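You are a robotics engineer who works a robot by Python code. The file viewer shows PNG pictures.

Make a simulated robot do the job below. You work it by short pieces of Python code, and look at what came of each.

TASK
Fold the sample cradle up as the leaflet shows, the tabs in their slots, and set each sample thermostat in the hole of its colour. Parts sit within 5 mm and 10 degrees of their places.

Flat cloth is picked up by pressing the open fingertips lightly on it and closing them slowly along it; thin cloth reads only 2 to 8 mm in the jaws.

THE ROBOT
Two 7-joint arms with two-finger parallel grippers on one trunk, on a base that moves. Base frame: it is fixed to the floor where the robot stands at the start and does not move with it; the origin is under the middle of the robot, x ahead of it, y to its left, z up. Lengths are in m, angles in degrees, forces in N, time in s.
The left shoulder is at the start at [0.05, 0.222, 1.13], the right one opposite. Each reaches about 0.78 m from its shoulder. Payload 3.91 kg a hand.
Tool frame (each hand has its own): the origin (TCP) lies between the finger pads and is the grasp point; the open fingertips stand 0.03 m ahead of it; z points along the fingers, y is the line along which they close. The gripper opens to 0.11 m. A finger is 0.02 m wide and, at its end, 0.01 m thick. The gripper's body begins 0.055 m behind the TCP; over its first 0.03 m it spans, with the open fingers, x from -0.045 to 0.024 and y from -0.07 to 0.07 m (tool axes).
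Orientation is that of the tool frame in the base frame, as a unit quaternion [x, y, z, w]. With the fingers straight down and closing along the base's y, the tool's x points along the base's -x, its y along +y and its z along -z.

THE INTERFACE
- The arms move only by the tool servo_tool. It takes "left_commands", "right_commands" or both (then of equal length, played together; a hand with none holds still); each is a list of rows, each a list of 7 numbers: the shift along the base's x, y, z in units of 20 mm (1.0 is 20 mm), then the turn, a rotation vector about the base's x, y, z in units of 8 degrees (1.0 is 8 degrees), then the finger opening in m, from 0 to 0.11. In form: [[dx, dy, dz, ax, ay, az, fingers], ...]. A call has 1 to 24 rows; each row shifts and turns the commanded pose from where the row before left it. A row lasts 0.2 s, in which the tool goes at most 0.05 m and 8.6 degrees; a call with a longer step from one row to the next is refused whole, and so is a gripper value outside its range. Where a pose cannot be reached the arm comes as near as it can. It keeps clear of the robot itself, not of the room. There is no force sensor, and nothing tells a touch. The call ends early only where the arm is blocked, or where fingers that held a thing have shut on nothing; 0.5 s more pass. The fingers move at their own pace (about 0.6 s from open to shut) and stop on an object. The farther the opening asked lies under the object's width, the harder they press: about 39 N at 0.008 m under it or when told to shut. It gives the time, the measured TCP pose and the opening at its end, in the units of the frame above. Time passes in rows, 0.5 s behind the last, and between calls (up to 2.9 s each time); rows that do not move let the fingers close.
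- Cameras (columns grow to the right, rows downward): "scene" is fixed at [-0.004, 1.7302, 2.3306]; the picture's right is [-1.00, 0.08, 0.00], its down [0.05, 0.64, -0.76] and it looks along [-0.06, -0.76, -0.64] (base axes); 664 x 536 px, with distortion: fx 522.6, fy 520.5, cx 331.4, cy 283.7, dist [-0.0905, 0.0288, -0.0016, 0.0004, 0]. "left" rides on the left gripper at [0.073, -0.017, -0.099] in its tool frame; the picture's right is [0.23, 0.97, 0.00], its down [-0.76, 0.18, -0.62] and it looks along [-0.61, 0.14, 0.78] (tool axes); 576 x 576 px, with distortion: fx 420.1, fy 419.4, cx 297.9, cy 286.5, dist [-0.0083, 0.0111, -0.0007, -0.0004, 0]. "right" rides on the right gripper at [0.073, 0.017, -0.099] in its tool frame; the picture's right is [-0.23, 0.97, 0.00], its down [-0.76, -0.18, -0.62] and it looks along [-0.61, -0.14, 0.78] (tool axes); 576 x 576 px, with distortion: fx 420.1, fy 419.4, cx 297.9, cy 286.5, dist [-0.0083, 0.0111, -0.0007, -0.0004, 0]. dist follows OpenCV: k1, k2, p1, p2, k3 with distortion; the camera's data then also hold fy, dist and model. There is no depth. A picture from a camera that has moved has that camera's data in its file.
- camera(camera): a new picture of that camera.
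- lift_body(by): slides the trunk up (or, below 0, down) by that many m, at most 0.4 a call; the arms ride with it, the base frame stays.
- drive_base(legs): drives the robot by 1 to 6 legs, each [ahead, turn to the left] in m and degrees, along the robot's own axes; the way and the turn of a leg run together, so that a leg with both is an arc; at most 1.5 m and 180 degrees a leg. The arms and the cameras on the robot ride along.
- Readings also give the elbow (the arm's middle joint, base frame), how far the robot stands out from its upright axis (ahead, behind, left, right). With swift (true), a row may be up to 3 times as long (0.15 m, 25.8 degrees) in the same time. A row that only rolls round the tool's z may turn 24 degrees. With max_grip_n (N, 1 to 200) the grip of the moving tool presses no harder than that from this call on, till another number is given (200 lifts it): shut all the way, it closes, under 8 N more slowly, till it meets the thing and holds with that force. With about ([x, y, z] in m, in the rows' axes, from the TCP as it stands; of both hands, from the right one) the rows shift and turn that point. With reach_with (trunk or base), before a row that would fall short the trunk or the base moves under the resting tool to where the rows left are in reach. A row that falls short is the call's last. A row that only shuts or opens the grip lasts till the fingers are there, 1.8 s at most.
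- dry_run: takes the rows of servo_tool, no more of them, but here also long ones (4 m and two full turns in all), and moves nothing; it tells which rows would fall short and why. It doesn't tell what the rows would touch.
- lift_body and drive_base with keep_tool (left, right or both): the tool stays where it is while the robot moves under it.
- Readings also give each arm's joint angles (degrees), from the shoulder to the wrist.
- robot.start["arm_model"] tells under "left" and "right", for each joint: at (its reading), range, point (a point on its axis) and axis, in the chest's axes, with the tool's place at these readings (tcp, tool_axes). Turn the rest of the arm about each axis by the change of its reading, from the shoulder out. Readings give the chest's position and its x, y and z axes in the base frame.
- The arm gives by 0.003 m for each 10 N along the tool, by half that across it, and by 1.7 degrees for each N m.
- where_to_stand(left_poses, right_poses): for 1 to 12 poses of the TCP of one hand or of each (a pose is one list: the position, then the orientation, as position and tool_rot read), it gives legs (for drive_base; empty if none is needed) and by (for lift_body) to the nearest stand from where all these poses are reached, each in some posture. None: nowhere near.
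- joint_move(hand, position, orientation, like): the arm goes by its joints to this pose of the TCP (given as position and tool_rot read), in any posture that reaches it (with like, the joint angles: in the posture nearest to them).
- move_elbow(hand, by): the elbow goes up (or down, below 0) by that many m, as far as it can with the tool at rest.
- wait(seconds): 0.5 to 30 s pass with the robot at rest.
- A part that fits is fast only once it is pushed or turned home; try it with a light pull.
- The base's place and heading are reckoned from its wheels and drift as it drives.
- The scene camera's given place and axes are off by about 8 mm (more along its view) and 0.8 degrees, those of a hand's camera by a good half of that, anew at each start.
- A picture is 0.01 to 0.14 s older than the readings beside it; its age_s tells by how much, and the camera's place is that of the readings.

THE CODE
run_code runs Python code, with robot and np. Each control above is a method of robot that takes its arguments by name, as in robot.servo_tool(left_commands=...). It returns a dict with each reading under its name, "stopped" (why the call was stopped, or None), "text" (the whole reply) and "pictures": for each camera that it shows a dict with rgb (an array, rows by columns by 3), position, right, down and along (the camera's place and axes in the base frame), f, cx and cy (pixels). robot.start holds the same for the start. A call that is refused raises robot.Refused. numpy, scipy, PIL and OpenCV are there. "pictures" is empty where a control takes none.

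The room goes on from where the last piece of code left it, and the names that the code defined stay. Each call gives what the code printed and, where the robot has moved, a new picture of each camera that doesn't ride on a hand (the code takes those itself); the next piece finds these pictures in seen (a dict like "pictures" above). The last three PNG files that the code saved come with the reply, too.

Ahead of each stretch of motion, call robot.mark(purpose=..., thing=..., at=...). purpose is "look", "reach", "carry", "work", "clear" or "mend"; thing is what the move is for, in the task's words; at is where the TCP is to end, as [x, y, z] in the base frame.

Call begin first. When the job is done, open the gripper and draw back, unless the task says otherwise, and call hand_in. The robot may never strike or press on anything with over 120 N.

Request:
begin()

```text
The code runs in /workdir/runs/start0.
time: 0.0
left_position: [0.3209, 0.1152, 1.1358]
left_tool_rot: [0.0, 1.0, 0.0, 0.0]
left_grip_width: 0.11
left_joint angles: [119.4, 37.6, -82.4, 114.1, 122.4, -102.5, 81.7]
left_elbow: [0.2645, 0.3885, 1.2544]
right_position: [0.3151, -0.1304, 1.0841]
right_tool_rot: [0.0, 1.0, 0.0, 0.0]
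right_grip_width: 0.1101
right_joint angles: [94.2, 38.6, -62.9, 122.8, -69.9, 112.6, -90.9]
right_elbow: [0.2908, -0.3961, 1.1582]
trunk travel left (down, up): [-0.372, 0.11]
robot x, y, heading: [0.0023, 0.0032, -0.1]
stands out: [0.367, 0.293, 0.449, 0.463]
chest position: [-0.0001, -0.0012, 1.1311]
chest axes: [[1.0, 0.0, 0.0], [0.0, 1.0, 0.0], [0.0, 0.0, 1.0]]
at 0 s; pictures: scene
```

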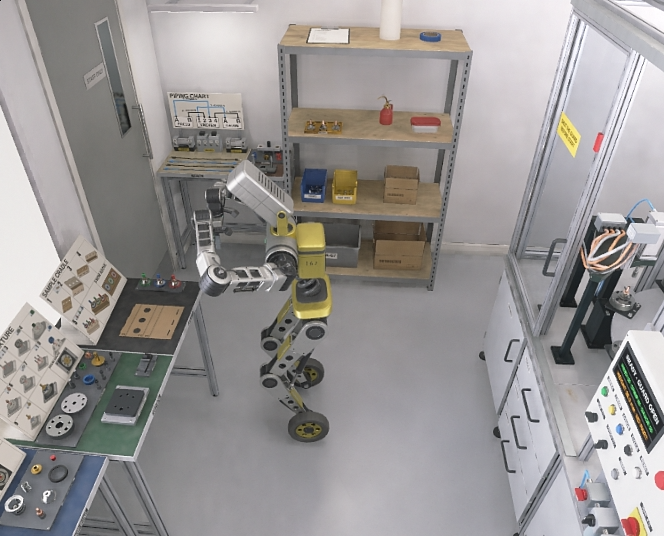

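```python
from PIL import Image
import cv2, json
print(robot.start.keys())
print(robot.start['text'])
print(robot.start['arm_model'])
p=robot.start['pictures']['scene']
print({k:v for k,v in p.items() if k!='rgb'})
im=Image.fromarray(p['rgb'])
im.crop((20,220,230,400)).resize((1260,1080),Image.LANCZOS).save('s.png')
for c in ['left','right']:
    r=robot.camera(camera=c)
    Image.fromarray(r['pictures'][c]['rgb']).save(c+'.png')
    print({k:v for k,v in r['pictures'][c].items() if k!='rgb'})
```

```text
dict_keys(['stopped', 'text', 'time', 'left_position', 'left_tool_rot', 'left_grip_width', 'left_joint angles', 'left_elbow', 'right_position', 'right_tool_rot', 'right_grip_width', 'right_joint angles', 'right_elbow', 'trunk travel left (down, up)', 'robot x, y, heading', 'stands out', 'chest position', 'chest axes', 'pictures', 'arm_model'])
time: 0.0
left_position: [0.3209, 0.1152, 1.1358]
left_tool_rot: [0.0, 1.0, 0.0, 0.0]
left_grip_width: 0.11
left_joint angles: [119.4, 37.6, -82.4, 114.1, 122.4, -102.5, 81.7]
left_elbow: [0.2645, 0.3885, 1.2544]
right_position: [0.3151, -0.1304, 1.0841]
right_tool_rot: [0.0, 1.0, 0.0, 0.0]
right_grip_width: 0.1101
right_joint angles: [94.2, 38.6, -62.9, 122.8, -69.9, 112.6, -90.9]
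right_elbow: [0.2908, -0.3961, 1.1582]
trunk travel left (down, up): [-0.372, 0.11]
robot x, y, heading: [0.0023, 0.0032, -0.1]
stands out: [0.367, 0.293, 0.449, 0.463]
chest position: [-0.0001, -0.0012, 1.1311]
chest axes: [[1.0, 0.0, 0.0], [0.0, 1.0, 0.0], [0.0, 0.0, 1.0]]
{'left': {'at': [119.35, 37.64, -82.43, 114.1, 122.36, -102.52, 81.69], 'range': [[-66.0, 170.0], [-23.0, 147.0], [-147.0, 147.0], [2.0, 144.0], [-164.0, 164.0], [-115.0, 115.0], [-172.0, 172.0]], 'point': [[0.05, 0.1578, 0.0], [0.05, 0.2222, 0.0], [0.1116, 0.2768, 0.0347], [0.2647, 0.3883, 0.1237], [0.294, 0.304, 0.1542], [0.3216, 0.1148, 0.1968], [0.3216, 0.1148, 0.1418]], 'axis': [[0.0, -1.0, 0.0], [-0.4902, 0.0, 0.8716], [-0.6902, -0.6107, -0.3881], [0.5561, -0.1044, -0.8246], [-0.1408, 0.9659, -0.2172], [-0.9895, -0.1443, 0.0], [-0.0001, 0.0004, 1.0]], 'slides': [False, False, False, False, False, False, False], 'tcp': [0.3216, 0.1148, 0.0068], 'tool_axes': [[-1.0, 0.0003, -0.0001], [0.0003, 1.0, -0.0004], [0.0001, -0.0004, -1.0]]}, 'right': {'at': [94.23, 38.59, -62.87, 122.79, -69.88, 112.63, -90.91], 'range': [[-66.0, 170.0], [-23.0, 147.0], [-147.0, 147.0], [2.0, 144.0], [-164.0, 164.0], [-115.0, 115.0], [-172.0, 172.0]], 'point': [[0.05, -0.1578, 0.0], [0.05, -0.2222, 0.0], [0.1196, -0.2779, 0.0051], [0.2924, -0.3939, 0.0271], [0.3125, -0.3119, 0.0689], [0.3154, -0.1312, 0.1445], [0.3154, -0.1311, 0.0895]], 'axis': [[0.0, -1.0, 0.0], [0.0737, 0.0, -0.9973], [0.7795, -0.6237, 0.0576], [-0.3493, -0.3565, 0.8665], [0.0149, 0.9226, 0.3856], [-0.9999, 0.016, 0.0005], [-0.0005, 0.0009, -1.0]], 'slides': [False, False, False, False, False, False, False], 'tcp': [0.3153, -0.131, -0.0455], 'tool_axes': [[-1.0, 0.0001, 0.0005], [0.0001, 1.0, 0.0009], [-0.0005, 0.0009, -1.0]]}}
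{'position': array([-0.004 ,  1.7302,  2.3306]), 'right': array([-0.9967,  0.0811,  0.    ]), 'down': array([ 0.0523,  0.6425, -0.7645]), 'along': array([-0.062 , -0.762 , -0.6447]), 'f': 522.6, 'cx': 331.4, 'cy': 283.7, 'fy': 520.5, 'dist': array([-0.0905,  0.0288, -0.0016,  0.0004,  0.    ]), 'model': 'radial', 'age_s': 0.083}
{'position': array([0.2473, 0.0984, 1.2373]), 'right': array([-2.253e-01,  9.743e-01,  3.000e-04]), 'down': array([0.7617, 0.1759, 0.6236]), 'along': array([ 0.6075,  0.1407, -0.7818]), 'f': 420.1, 'cx': 297.9, 'cy': 286.5, 'fy': 419.4, 'dist': array([-0.0083,  0.0111, -0.0007, -0.0004,  0.    ]), 'model': 'radial', 'age_s': 0.062}
{'position': array([ 0.2414, -0.1138,  1.1843]), 'right': array([0.2286, 0.9735, 0.0017]), 'down': array([ 0.7612, -0.1798,  0.6232]), 'along': array([ 0.6069, -0.1411, -0.7821]), 'f': 420.1, 'cx': 297.9, 'cy': 286.5, 'fy': 419.4, 'dist': array([-0.0083,  0.0111, -0.0007, -0.0004,  0.    ]), 'model': 'radial', 'age_s': 0.069}
at 0 s; pictures: s.png, left.png, right.png
```

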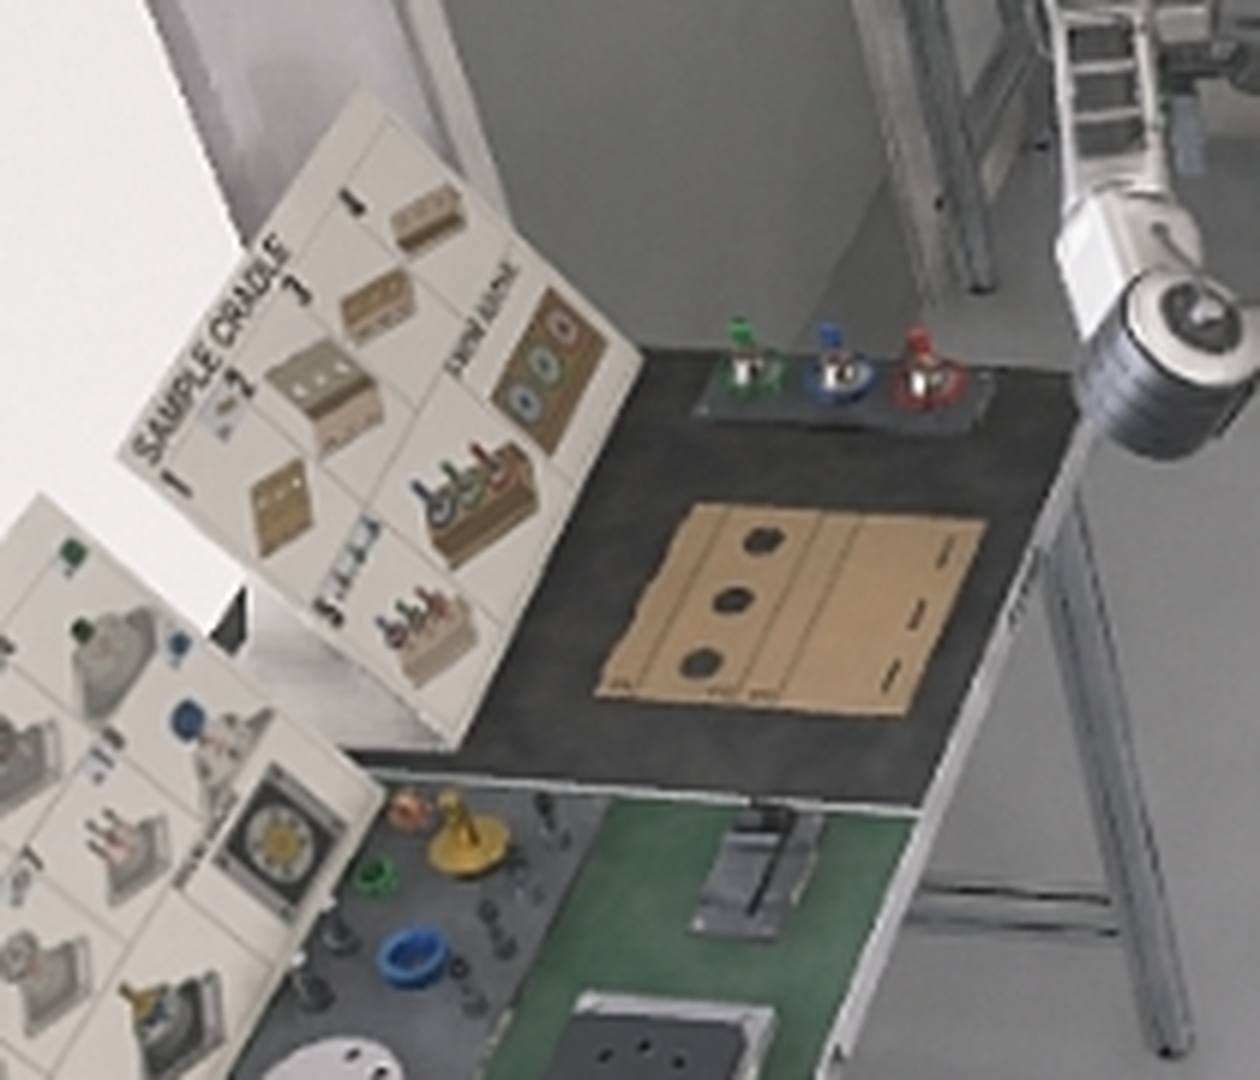

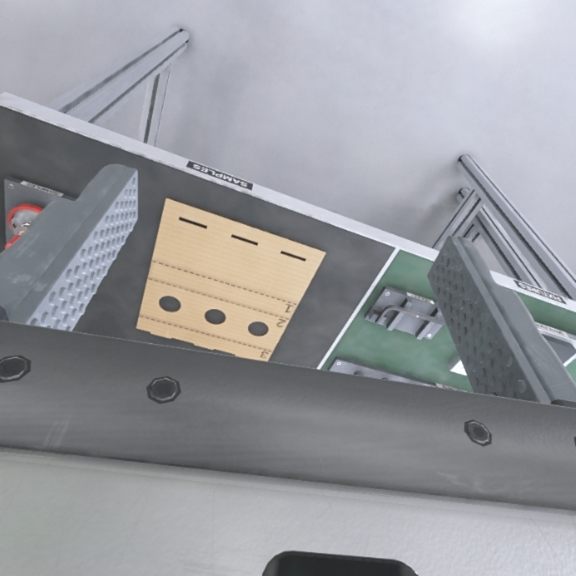

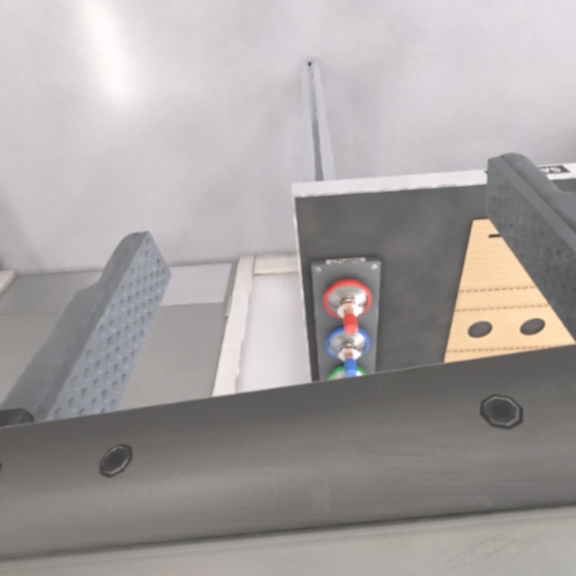

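```python
from scipy.spatial.transform import Rotation as R
from scipy.optimize import least_squares
def K(p): return np.array([[p['f'],0,p['cx']],[0,p.get('fy',p['f']),p['cy']],[0,0,1.]])
def Rc(p):
    M=np.array([p['right'],p['down'],p['along']],float)
    u,s,vt=np.linalg.svd(M); return u@vt
def ray(p,uv):
    n=cv2.undistortPoints(np.array([[uv]],float),K(p),np.array(p['dist'],float))[0,0]
    d=Rc(p).T@np.array([n[0],n[1],1.]); return np.array(p['position'],float),d/np.linalg.norm(d)
def onz(p,uv,z):
    o,d=ray(p,uv); return o+d*(z-o[2])/d[2]
def proj(p,P):
    P=np.atleast_2d(np.array(P,float)); Q=(P-p['position'])@Rc(p).T
    return cv2.projectPoints(Q,np.zeros(3),np.zeros(3),K(p),np.array(p['dist'],float))[0][:,0]
def tri(*obs):
    A=np.zeros((3,3));b=np.zeros(3)
    for p,uv in obs:
        o,d=ray(p,uv);M=np.eye(3)-np.outer(d,d);A+=M;b+=M@o
    X=np.linalg.solve(A,b)
    return X,[np.round(proj(p,X)[0]-uv,1).tolist() for p,uv in obs]
def crop(p,box,s,name,grid=True):
    im=Image.fromarray(p['rgb']).crop(box); im=im.resize((int(im.width*s),int(im.height*s)),Image.BICUBIC); im.save(name)
def rect(p,O,U,V,w,h,res):
    # plane image: O top-left, U right unit, V down unit
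    jj,ii=np.meshgrid(np.arange(int(w/res)),np.arange(int(h/res)))
    P=np.array(O)+jj[...,None]*res*np.array(U)+ii[...,None]*res*np.array(V)
    uv=proj(p,P.reshape(-1,3)).reshape(ii.shape+(2,)).astype(np.float32)
    return cv2.remap(p['rgb'],uv[...,0],uv[...,1],cv2.INTER_CUBIC)
def cam(c): return robot.camera(camera=c)['pictures'][c]
S0=robot.start['pictures']['scene'];L0=cam('left');R0=cam('right')
np.set_printoptions(precision=4,suppress=True,linewidth=150)
def sc(x,y): return (20+x/6-0.42,220+y/6-0.42)
print('near right',tri((S0,sc(988,521)),(L0,(165.5,198)),(R0,(473.5,219))))
print('near left',tri((S0,sc(905,716)),(L0,(326,252))))
print('hole r',tri((S0,sc(764,541)),(L0,(170,303)),(R0,(480,329))))
print('hole m',tri((S0,sc(733,600)),(L0,(215,316)),(R0,(532,326))))
print('hole l',tri((S0,sc(701,663)),(L0,(258,328))))
print('LR only',tri((L0,(170,303)),(R0,(480,329))),tri((L0,(215,316)),(R0,(532,326))))
print('table corner',onz(R0,(295,197),0.75))
crop(L0,(110,170,350,380),5,'l.png')
crop(R0,(290,190,576,400),4,'r.png')
```

```text
near right (array([0.4993, 0.0099, 0.7937]), [[0.7, -1.0], [9.0, 2.3], [-7.0, 2.1]])
near left (array([0.5356, 0.2024, 0.7846]), [[0.1, 0.0], [-0.1, 0.3]])
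hole r (array([0.6618, 0.0211, 0.7956]), [[0.4, -1.0], [7.0, 2.6], [-6.0, -1.1]])
hole m (array([0.6714, 0.0846, 0.7967]), [[0.5, -0.8], [6.5, 2.5], [-6.8, -0.5]])
hole l (array([0.6889, 0.1397, 0.7851]), [[-0.1, -0.1], [0.2, -0.3]])
LR only (array([0.631 , 0.0174, 0.8266]), [[-0.2, 0.4], [-0.0, -0.4]]) (array([0.6393, 0.0766, 0.8277]), [[-0.1, 0.2], [-0.0, -0.2]])
table corner [ 0.4516 -0.1658  0.75  ]
at 0 s; pictures: l.png, r.png
```

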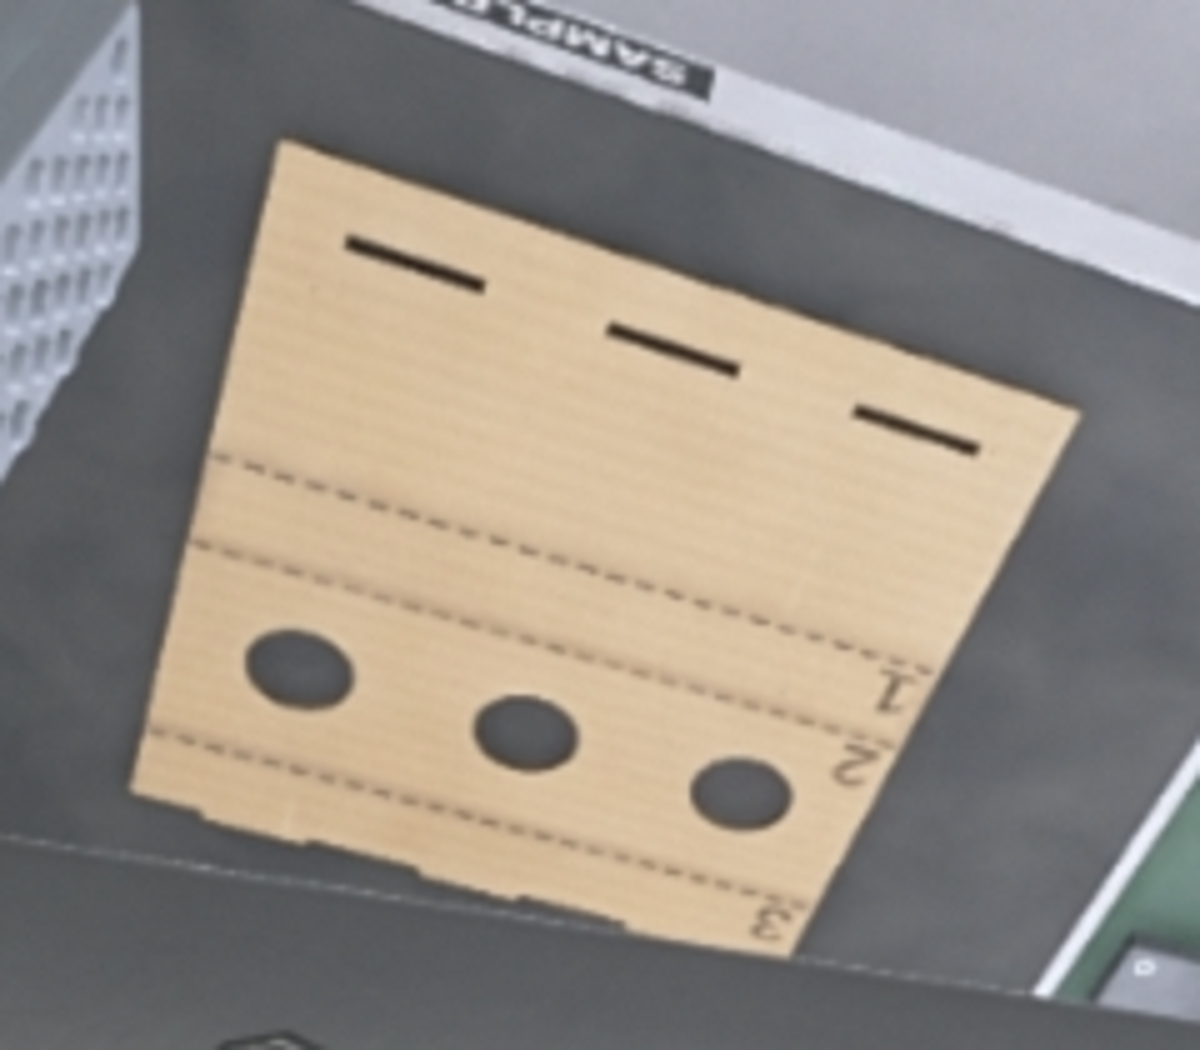

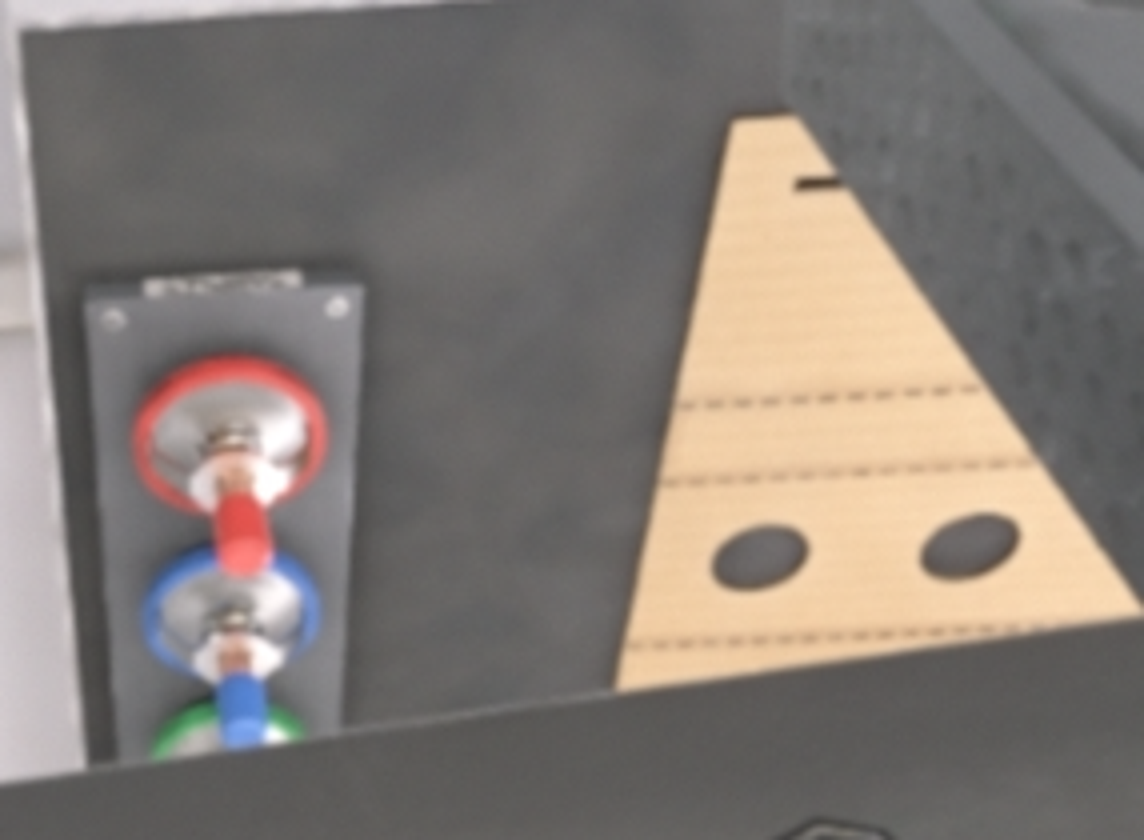

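```python
def avg(c,n=6):
    ps=[cam(c) for i in range(n)]
    p=dict(ps[-1]); p['rgb']=np.clip(np.mean([q['rgb'].astype(float) for q in ps],0)+.5,0,255).astype(np.uint8); return p
S0=avg('scene',8);L0=avg('left');R0=avg('right')
src=np.float32([sc(118,460),sc(362,88),sc(643,357),sc(457,750)])
H=cv2.getPerspectiveTransform(src,np.float32([[0,0],[1200,0],[1200,900],[0,900]]))
Image.fromarray(cv2.warpPerspective(S0['rgb'],H,(1200,900),flags=cv2.INTER_LANCZOS4)).save('s.png')
print(onz(S0,src[2],0.785),onz(S0,src[3],0.785))
for n,uv in dict(tnr=sc(1095,372),tnl=sc(922,812)).items(): print(n,onz(S0,uv,0.785))
Image.fromarray(rect(L0,[0.85,0.35,0.788],[0,-1,0],[-1,0,0],0.55,0.45,0.0005)).save('l.png')
Image.fromarray(rect(S0,[1.15,0.45,0.788],[0,-1,0],[-1,0,0],0.8,0.8,0.0008)).save('r.png')
```

```text
[ 0.8038 -0.2075  0.785 ] [0.8418 0.2135 0.785 ]
tnr [ 0.4438 -0.1602  0.785 ]
tnl [0.5111 0.2931 0.785 ]
at 0 s; pictures: s.png, l.png, r.png
```

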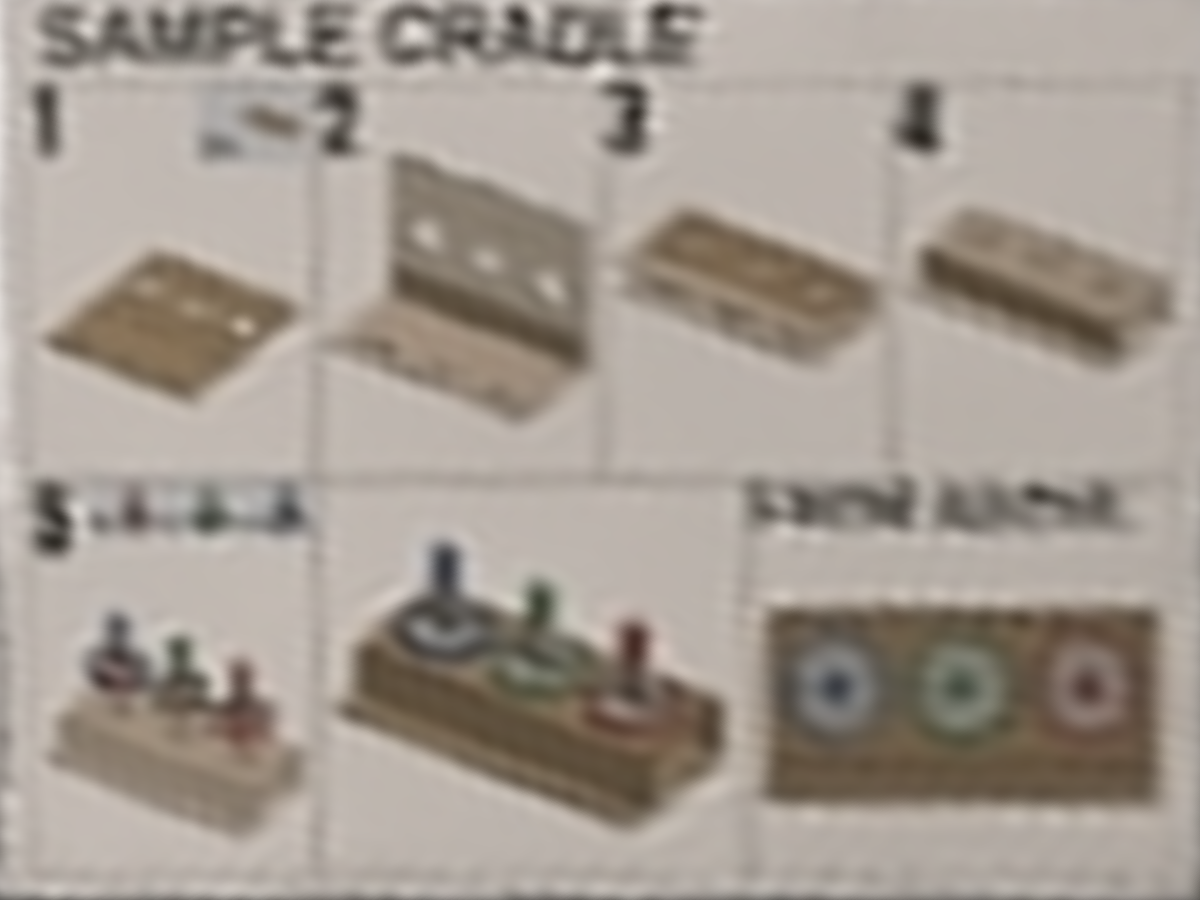

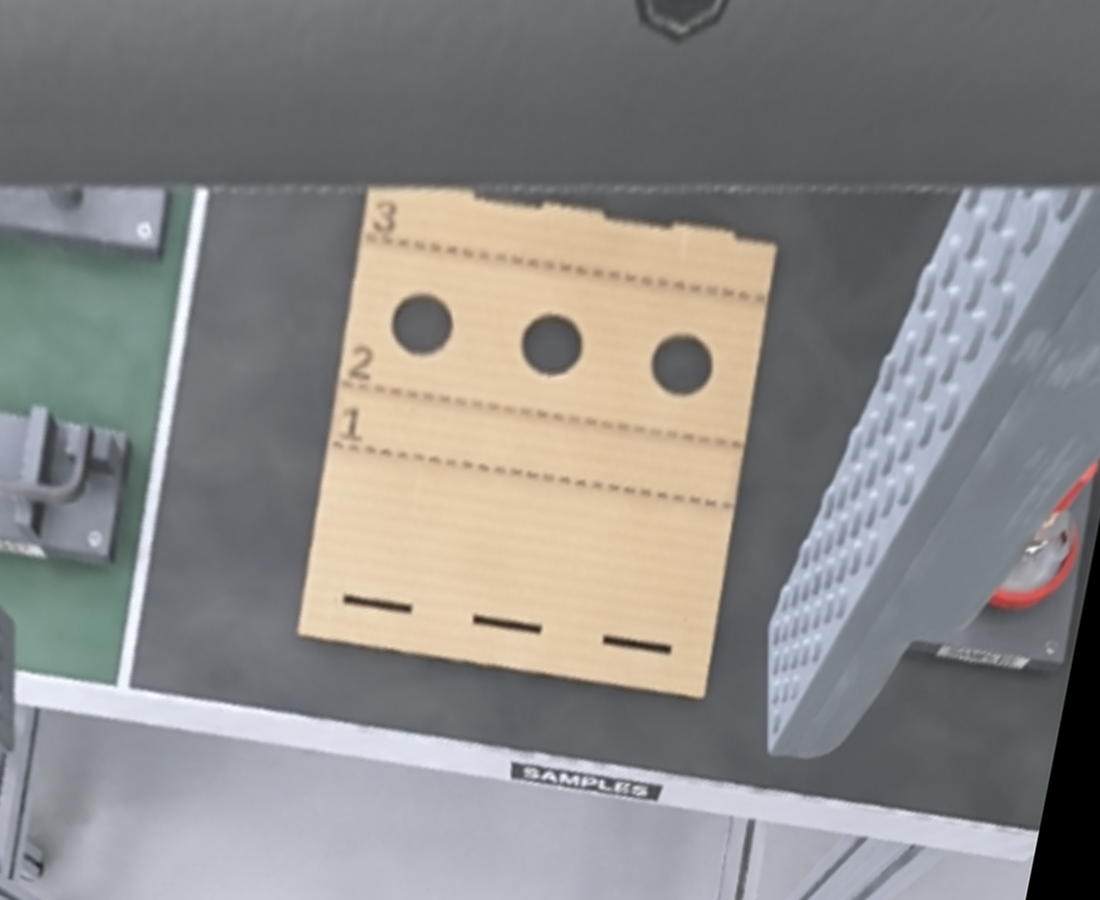

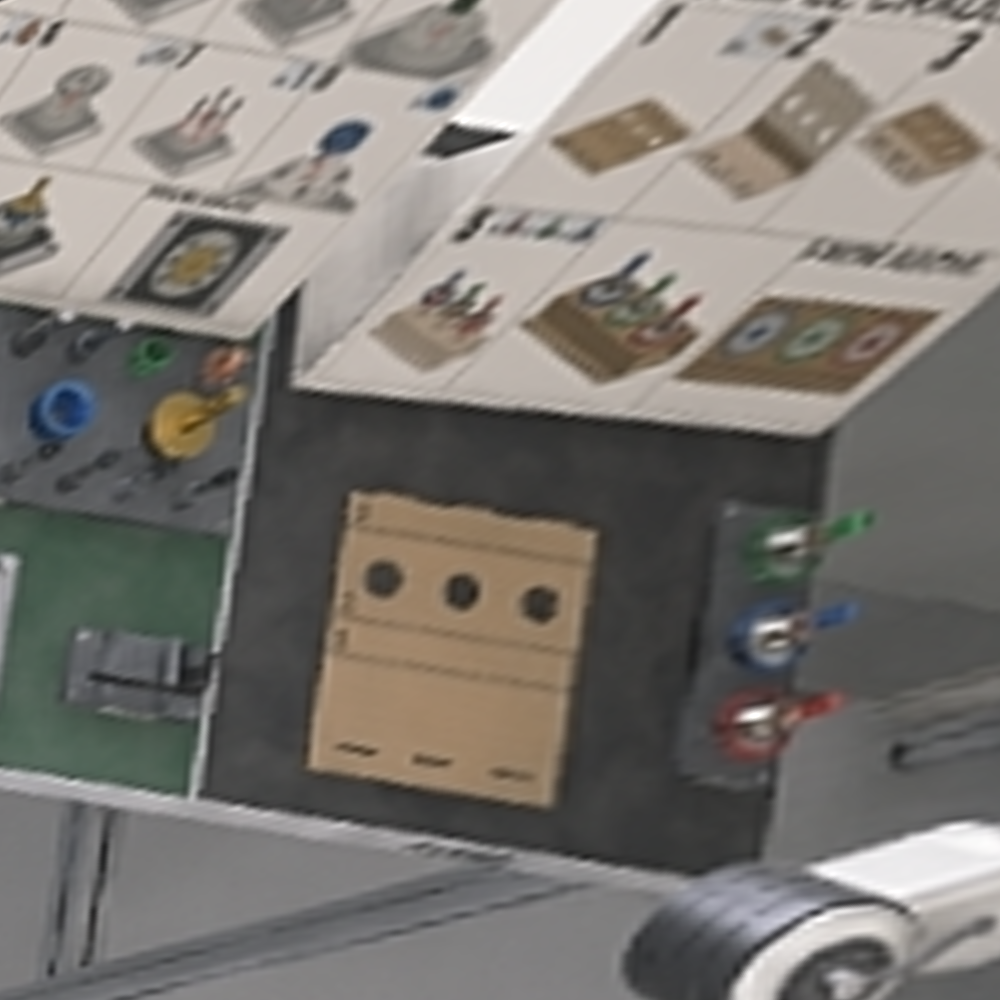

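```python
def ony(p,uv,y):
    o,d=ray(p,uv); return o+d*(y-o[1])/d[1]
print('wheel contact',onz(S0,(308,441),0),'wheel r',onz(S0,(310,386),0))
for y in (0.12,0.2): print('knee',ony(S0,(260,380),y),'hip',ony(S0,(296,330),y),'pelvis',ony(S0,(294,305),y),'chest',ony(S0,(298,255),y))
print('table leg foot',onz(S0,(215,396),0),onz(L0,(187,38),0),onz(R0,(311,64),0))
print('leg2',onz(L0,(462,158),0),onz(L0,(462,193),0))
crop(S0,(170,140,360,460),4,'s.png')
print(tri((S0,sc(918,330)),(R0,(351,328))),tri((S0,sc(928,385)),(R0,(348,300))),tri((S0,sc(838,378)),(R0,(348,343))))
import inspect
print([m for m in dir(robot) if not m.startswith('_')])
crop(R0,(30,210,200,380),6,'r.png');crop(L0,(410,220,576,386),6,'l.png')
```

```text
wheel contact [-0.0065  0.2184  0.    ] wheel r [-0.0352 -0.14    0.    ]
knee [0.2046 0.12   0.3917] hip [0.0193 0.12   0.7146] pelvis [0.021  0.12   0.8626] chest [-0.0063  0.12    1.1219]
knee [0.1943 0.2    0.4881] hip [0.0181 0.2    0.7949] pelvis [0.0198 0.2    0.9356] chest [-0.0062  0.2     1.1819]
table leg foot [ 0.4946 -0.1088  0.    ] [ 0.479  -0.1388  0.    ] [ 0.465 -0.13   0.   ]
leg2 [ 0.6108  0.6935 -0.    ] [0.7169 0.7469 0.    ]
(array([ 0.5616, -0.1298,  0.8597]), [[-0.0, -0.0], [0.0, -0.3]]) (array([ 0.5649, -0.1285,  0.8079]), [[-0.3, -0.2], [0.2, -1.3]]) (array([ 0.6345, -0.1396,  0.8102]), [[-0.2, -0.2], [0.2, -1.0]])
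['Refused', 'start']
at 0 s; pictures: s.png, r.png, l.png
```

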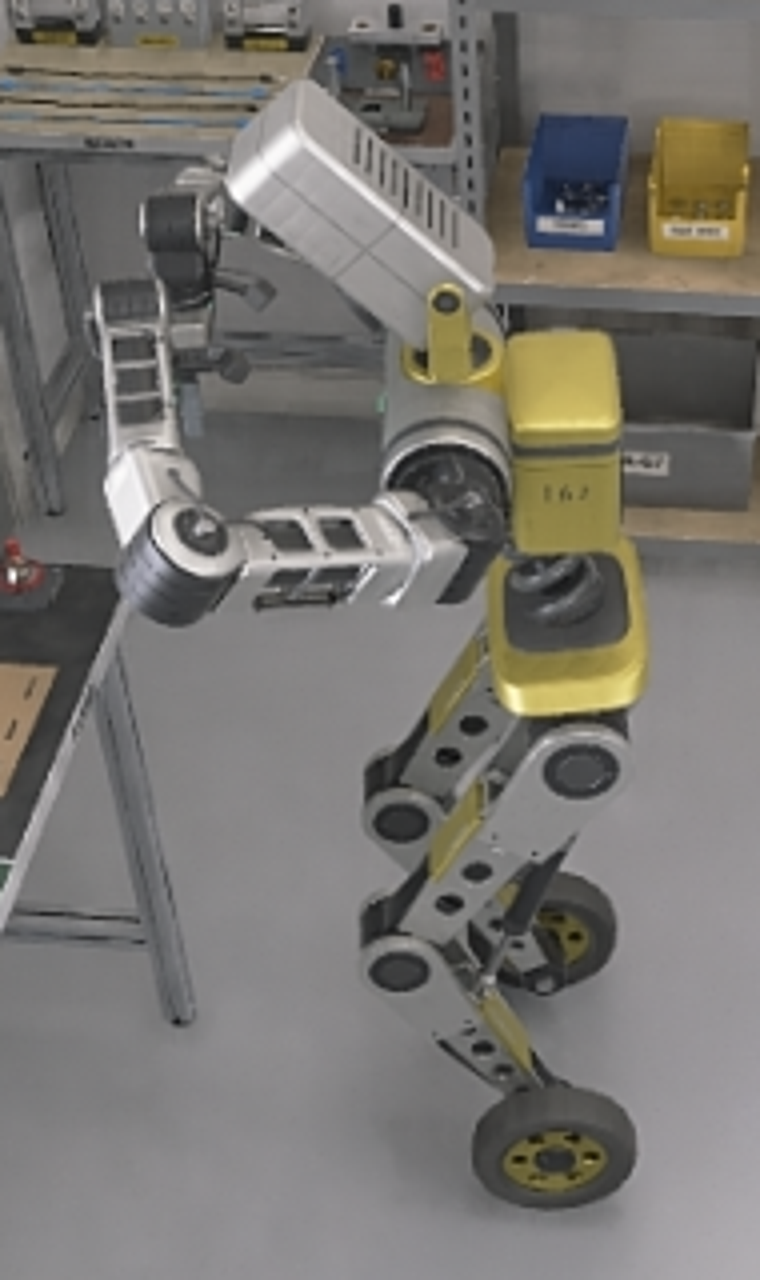

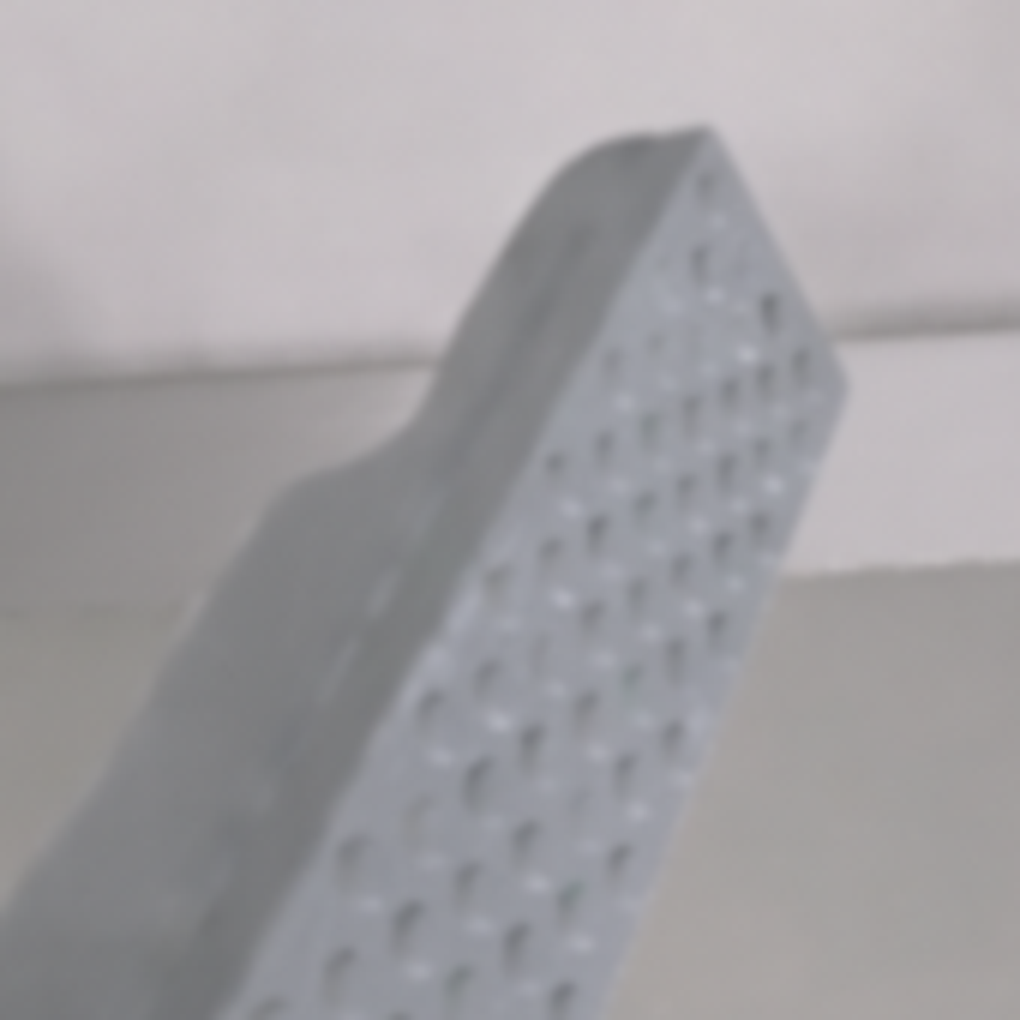

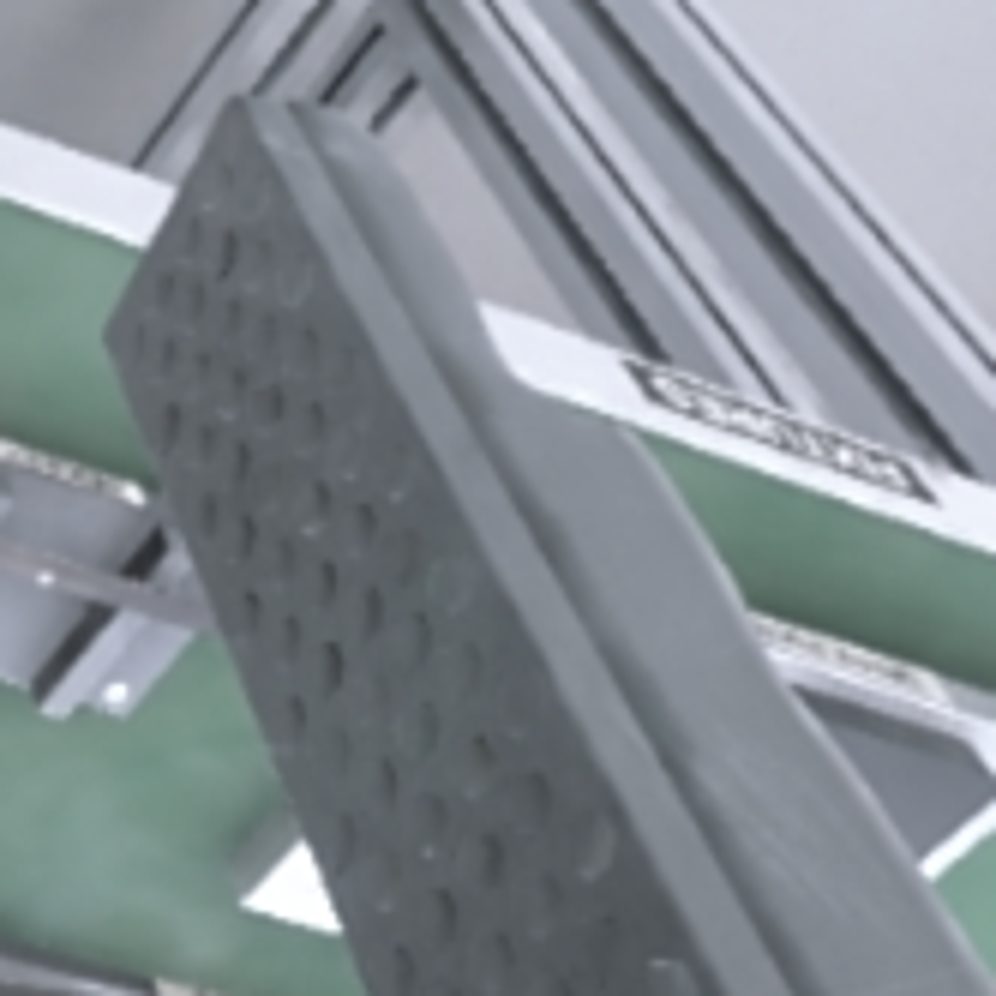

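```python
robot.mark(purpose='reach',thing='sample cradle',at=[0.50,0.13,1.13])
st=robot.drive_base(legs=[[0.06,50],[0.125,-58.7]])
print(st['text'])
L1=avg('left');R1=avg('right')
Image.fromarray(np.hstack([L1['rgb'][::-1,::-1],R1['rgb'][::-1,::-1]])).save('l.png')
```

```text
time: 5.2
left_position: [0.499, 0.1372, 1.136]
left_tool_rot: [0.071, 0.998, 0.0, 0.001]
left_grip_width: 0.11
left_joint angles: [119.3, 37.6, -82.4, 114.0, 122.3, -102.6, 81.7]
left_elbow: [0.4819, 0.416, 1.2551]
right_position: [0.4585, -0.1057, 1.0839]
right_tool_rot: [0.071, 0.997, 0.001, 0.0]
right_grip_width: 0.1101
right_joint angles: [94.2, 38.5, -62.8, 122.8, -69.9, 112.6, -90.9]
right_elbow: [0.3982, -0.3609, 1.1556]
trunk travel left (down, up): [-0.372, 0.11]
robot x, y, heading: [0.1617, 0.0672, -8.2]
stands out: [0.367, 0.293, 0.45, 0.462]
chest position: [0.1643, 0.0684, 1.1301]
chest axes: [[0.9901, -0.1401, 0.0003], [0.1401, 0.9901, -0.0003], [-0.0002, 0.0004, 1.0]]
at 5 s; pictures: scene, l.png
```

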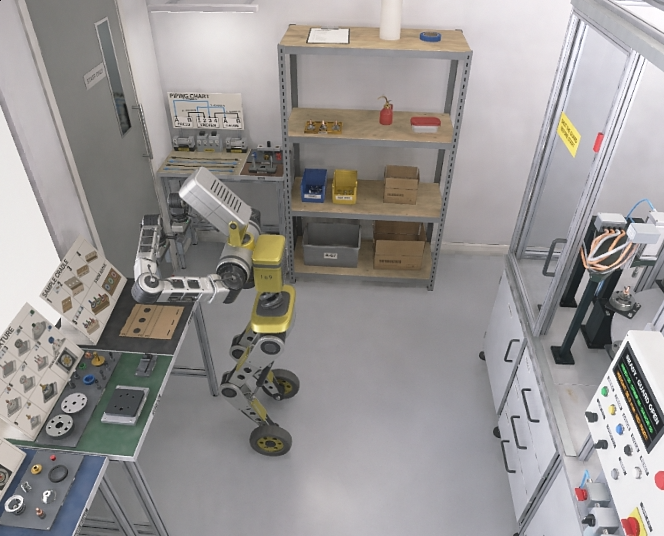

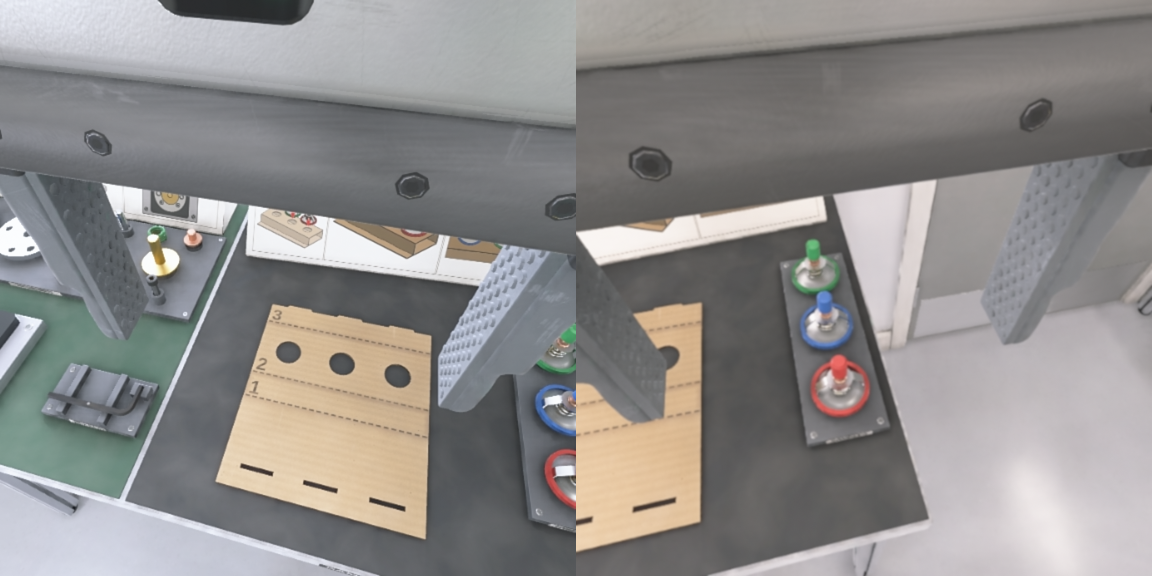

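```python
O=np.array([0.517,0.099,0.785]); YAW=-8.8
def RT(): return R.from_euler('z',YAW,degrees=True)
def W(p): return O+RT().apply(np.array(p,float))
def Tt(P): return RT().inv().apply(np.array(P,float)-O)
DOWN=R.from_quat([0,1,0,0])
def ori(pitch=0,yaw=0,roll=0,yaw2=0):
    # yaw: spin about own vertical first; pitch>0: hand leans toward robot (fingers point away); roll>0: fingers point to +v
    return RT()*R.from_euler('z',yaw2,degrees=True)*R.from_euler('y',-pitch,degrees=True)*R.from_euler('x',roll,degrees=True)*R.from_euler('z',yaw,degrees=True)*DOWN
CMD={h:[np.array(st[h+'_position']),R.from_quat(st[h+'_tool_rot']),0.11] for h in('left','right')}
def plan(goals,v=0.03,w=7.0,n=None,ease=True):
    cum={}
    for h,wps in goals.items():
        pts=[CMD[h]]+list(wps); c=[0]
        for a,b in zip(pts,pts[1:]):
            c.append(c[-1]+max(np.linalg.norm(b[0]-a[0])/v,np.degrees((b[1]*a[1].inv()).magnitude())/w,abs(b[2]-a[2])/0.04,1e-6))
        cum[h]=(pts,np.array(c))
    L=max(c[-1] for _,c in cum.values())
    N=n or int(np.ceil(L+(1 if ease and L>2 else 0)))
    wt=np.ones(N)
    if ease and N>2: wt[0]=wt[-1]=0.5
    s=np.cumsum(wt)/wt.sum(); out={}
    for h,(pts,c) in cum.items():
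        seq=[]
        for x in s*c[-1]:
            i=min(np.searchsorted(c,x-1e-12)-1,len(c)-2); i=max(i,0); t=(x-c[i])/(c[i+1]-c[i]); a,b=pts[i],pts[i+1]
            seq.append([a[0]+t*(b[0]-a[0]),R.from_rotvec(t*(b[1]*a[1].inv()).as_rotvec())*a[1],a[2]+t*(b[2]-a[2])])
        out[h]=seq
    return out
def torows(start,seq):
    rows=[];a=start
    for b in seq:
        rows.append([*((b[0]-a[0])/0.02),*(np.degrees((b[1]*a[1].inv()).as_rotvec())/8),float(np.clip(b[2],0,0.11))]);a=b
    return [[float(x) for x in r] for r in rows]
def rep():
    for h in('left','right'):
        e=np.degrees(RT().inv().apply((R.from_quat(st[h+'_tool_rot'])*CMD[h][1].inv()).as_rotvec()))
        print(h,'T',Tt(st[h+'_position']),'err mm',np.round(1000*RT().inv().apply(st[h+'_position']-CMD[h][0]),1),'rot',np.round(e,2),'grip',st[h+'_grip_width'],st[h+'_joint angles'])
    print('t',st['time'],'stopped',st['stopped'],'chest',st['chest position'])
def play(out,**kw):
    global st
    N=len(next(iter(out.values())))
    for i in range(0,N,24):
        a={h+'_commands':torows(CMD[h],s[i:i+24]) for h,s in out.items()}
        st=robot.servo_tool(**a,**kw)
        for h,s in out.items(): CMD[h]=s[i:i+24][-1]
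        if st['stopped']: print('STOPPED',st['text']);break
    rep(); return st
def go(v=0.03,w=7.0,n=None,ease=True,kw={},**goals): return play(plan(goals,v,w,n,ease),**kw)
def dry(**goals):
    print(robot.dry_run(**{h+'_commands':torows(CMD[h],s) for h,s in goals.items()})['text'])
def P(p,r,g): return [W(p),r,g]
dry(left=[P([-0.04,0.08,0.2],ori(40),0.11),P([-0.03,0.02,0.08],ori(45),0.11),P([-0.015,0.0,0.03],ori(45),0.11),P([-0.015,0.0,0.03],ori(45),0.11),P([-0.015,0.0,0.03],ori(45),0.11)],
    right=[P([0.05,-0.11,0.2],ori(0,-20),0.11),P([0.17,-0.035,0.09],ori(-5,-90),0.11),P([0.19,-0.033,0.04],ori(-10,-90),0.11),P([0.12,-0.033,0.14],ori(-10,-90),0.11),P([0.06,-0.033,0.14],ori(-10,-90),0.11)])
```

```text
left hand would fall short: row 1, 2, 3, 4, 5 (row 1: joint 4 at its end (1 is at the shoulder); short by 0.062 m and 16.0 degrees; another posture of the arm reaches the last pose; with reach_with the robot looks for a place from which the rows are in reach)
right hand would fall short: row 3 (row 3: joint 2 at its end (1 is at the shoulder); short by 0.007 m and 1.0 degrees; another posture of the arm reaches the last pose; with reach_with the robot looks for a place from which the rows are in reach)
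at 5 s; pictures: scene
```

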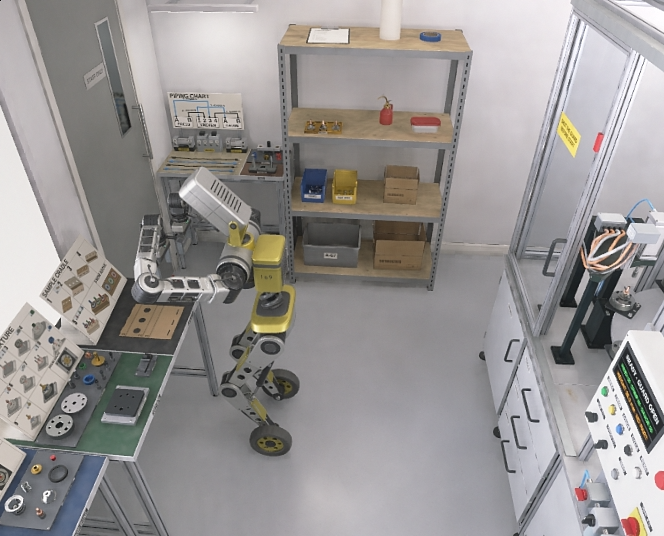

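```python
AM=robot.start['arm_model']
def fk(h,q):
    m=AM[h];Rr=R.identity();t=np.zeros(3);pts=[]
    for i in range(7):
        p=np.array(m['point'][i]);pts.append(Rr.apply(p)+t)
        r=R.from_rotvec(np.array(m['axis'][i])*np.radians(q[i]-m['at'][i]))
        t=t+Rr.apply(p-r.apply(p));Rr=Rr*r
    C=R.from_matrix(np.array(st['chest axes']).T);c=np.array(st['chest position'])
    return c+C.apply(Rr.apply(m['tcp'])+t),C*Rr*R.from_matrix(np.array(m['tool_axes']).T),c+C.apply(np.array(pts))
def ik(h,p,r,q0=None):
    q0=np.array(st[h+'_joint angles'] if q0 is None else q0,float);rg=np.array(AM[h]['range'])
    def f(q):
        a,b,_=fk(h,q);return np.r_[(a-p)*1000,np.degrees((b*r.inv()).as_rotvec())*3,(q-q0)*0.01]
    s=least_squares(f,np.clip(q0,rg[:,0]+1,rg[:,1]-1),bounds=(rg[:,0],rg[:,1]));return s.x,np.linalg.norm(s.fun[:6])
print(fk('left',st['left_joint angles'])[0],st['left_position'])
Lw=[P([0.07,0.06,0.24],ori(22,-10),0.11),P([0.17,0.035,0.09],ori(-5,-90),0.11),P([0.19,0.033,0.04],ori(-10,-90),0.11),P([0.12,0.033,0.14],ori(-10,-90),0.11),P([0.06,0.033,0.14],ori(-10,-90),0.11)]
Rw=[P([-0.0,-0.11,0.18],ori(35),0.11),P([-0.03,-0.02,0.08],ori(45),0.11),P([-0.015,0.0,0.03],ori(45),0.11),P([-0.025,0.0,0.03],ori(55),0.11),P([-0.04,0.0,0.03],ori(65),0.11)]
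dry(left=Lw,right=Rw)
for h,ws in(('left',Lw),('right',Rw)):
    q=None
    for w_ in ws:
        q,e=ik(h,w_[0],w_[1],q);print(h,np.round(q),round(e,2),Tt(fk(h,q)[2][3]))
```

```text
[0.4993 0.137  1.1371] [0.499, 0.1372, 1.136]
every row is in reach
left [108.  45. -95. 123.  83. -85.  68.] 0.0 [-0.0842  0.3365  0.4132]
left [ 86.  22. -96.  72.  93. -85. -42.] 0.01 [-0.0158  0.2364  0.3229]
left [ 80.  14. -97.  52.  94. -85. -52.] 0.0 [-0.0082  0.1931  0.2927]
left [ 90.  27. -94.  84.  99. -92. -34.] 0.0 [-0.0244  0.2602  0.3447]
left [ 90.  33. -94. 101.  99. -90. -24.] 0.0 [-0.0392  0.2891  0.3453]
right [  86.   19.  -89.  134. -125.  106.  -70.] 0.0 [-0.0022 -0.3781  0.3271]
right [  76.   -5. -109.  117. -148.  108.  -56.] 0.0 [-0.0078 -0.2572  0.2651]
right [  71.   -8. -114.  107. -152.  101.  -57.] 0.0 [-0.0172 -0.2439  0.2443]
right [  70.  -12. -121.  106. -159.  108.  -51.] 0.0 [-0.0254 -0.2225  0.2378]
right [  70.  -19. -129.  104. -162.  115.  -44.] 0.0 [-0.0374 -0.191   0.2379]
at 5 s; pictures: scene
```

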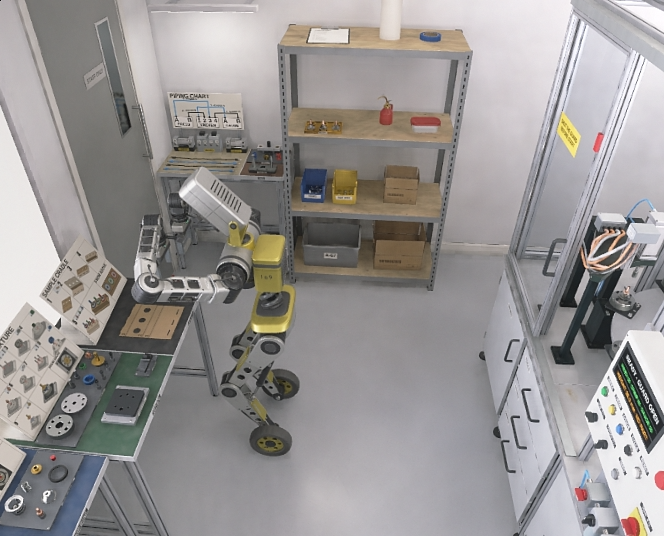

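```python
VIEWS=[]
def snap(n=4,show=True):
    global Lc,Rc_
    out={}
    for h in('left','right'):
        p=avg(h,n);p['hand']=h;p['tcp']=np.array(st[h+'_position']);p['quat']=np.array(st[h+'_tool_rot']);p['grip']=st[h+'_grip_width'];out[h]=p
        if show: Image.fromarray(p['rgb'][:430][::-1,::-1]).resize((1152,860),Image.BICUBIC).save(h[0]+'.png')
    VIEWS.append(out);return out
snap(show=False)
robot.mark(purpose='reach',thing='sample cradle',at=W([-0.015,0,0.03]).tolist())
go(left=[P([0.08,0.07,0.22],ori(0,-40),0.11)],right=[P([-0.01,-0.11,0.19],ori(42),0.11)])
snap();
```

```text
left T [0.0806 0.0697 0.2217] err mm [ 0.6 -0.3  1.7] rot [ 0.17  0.19 -0.13] grip 0.11 [99.1, 40.4, -89.0, 104.8, 98.6, -95.1, 23.9]
right T [-0.0102 -0.112   0.1895] err mm [-0.2 -2.  -0.5] rot [-0.    0.04 -0.17] grip 0.1101 [102.3, 14.1, -101.9, 137.7, -123.1, 99.4, -55.4]
t 7.3 stopped None chest [0.1646, 0.068, 1.13]
at 7 s; pictures: scene, l.png, r.png
```

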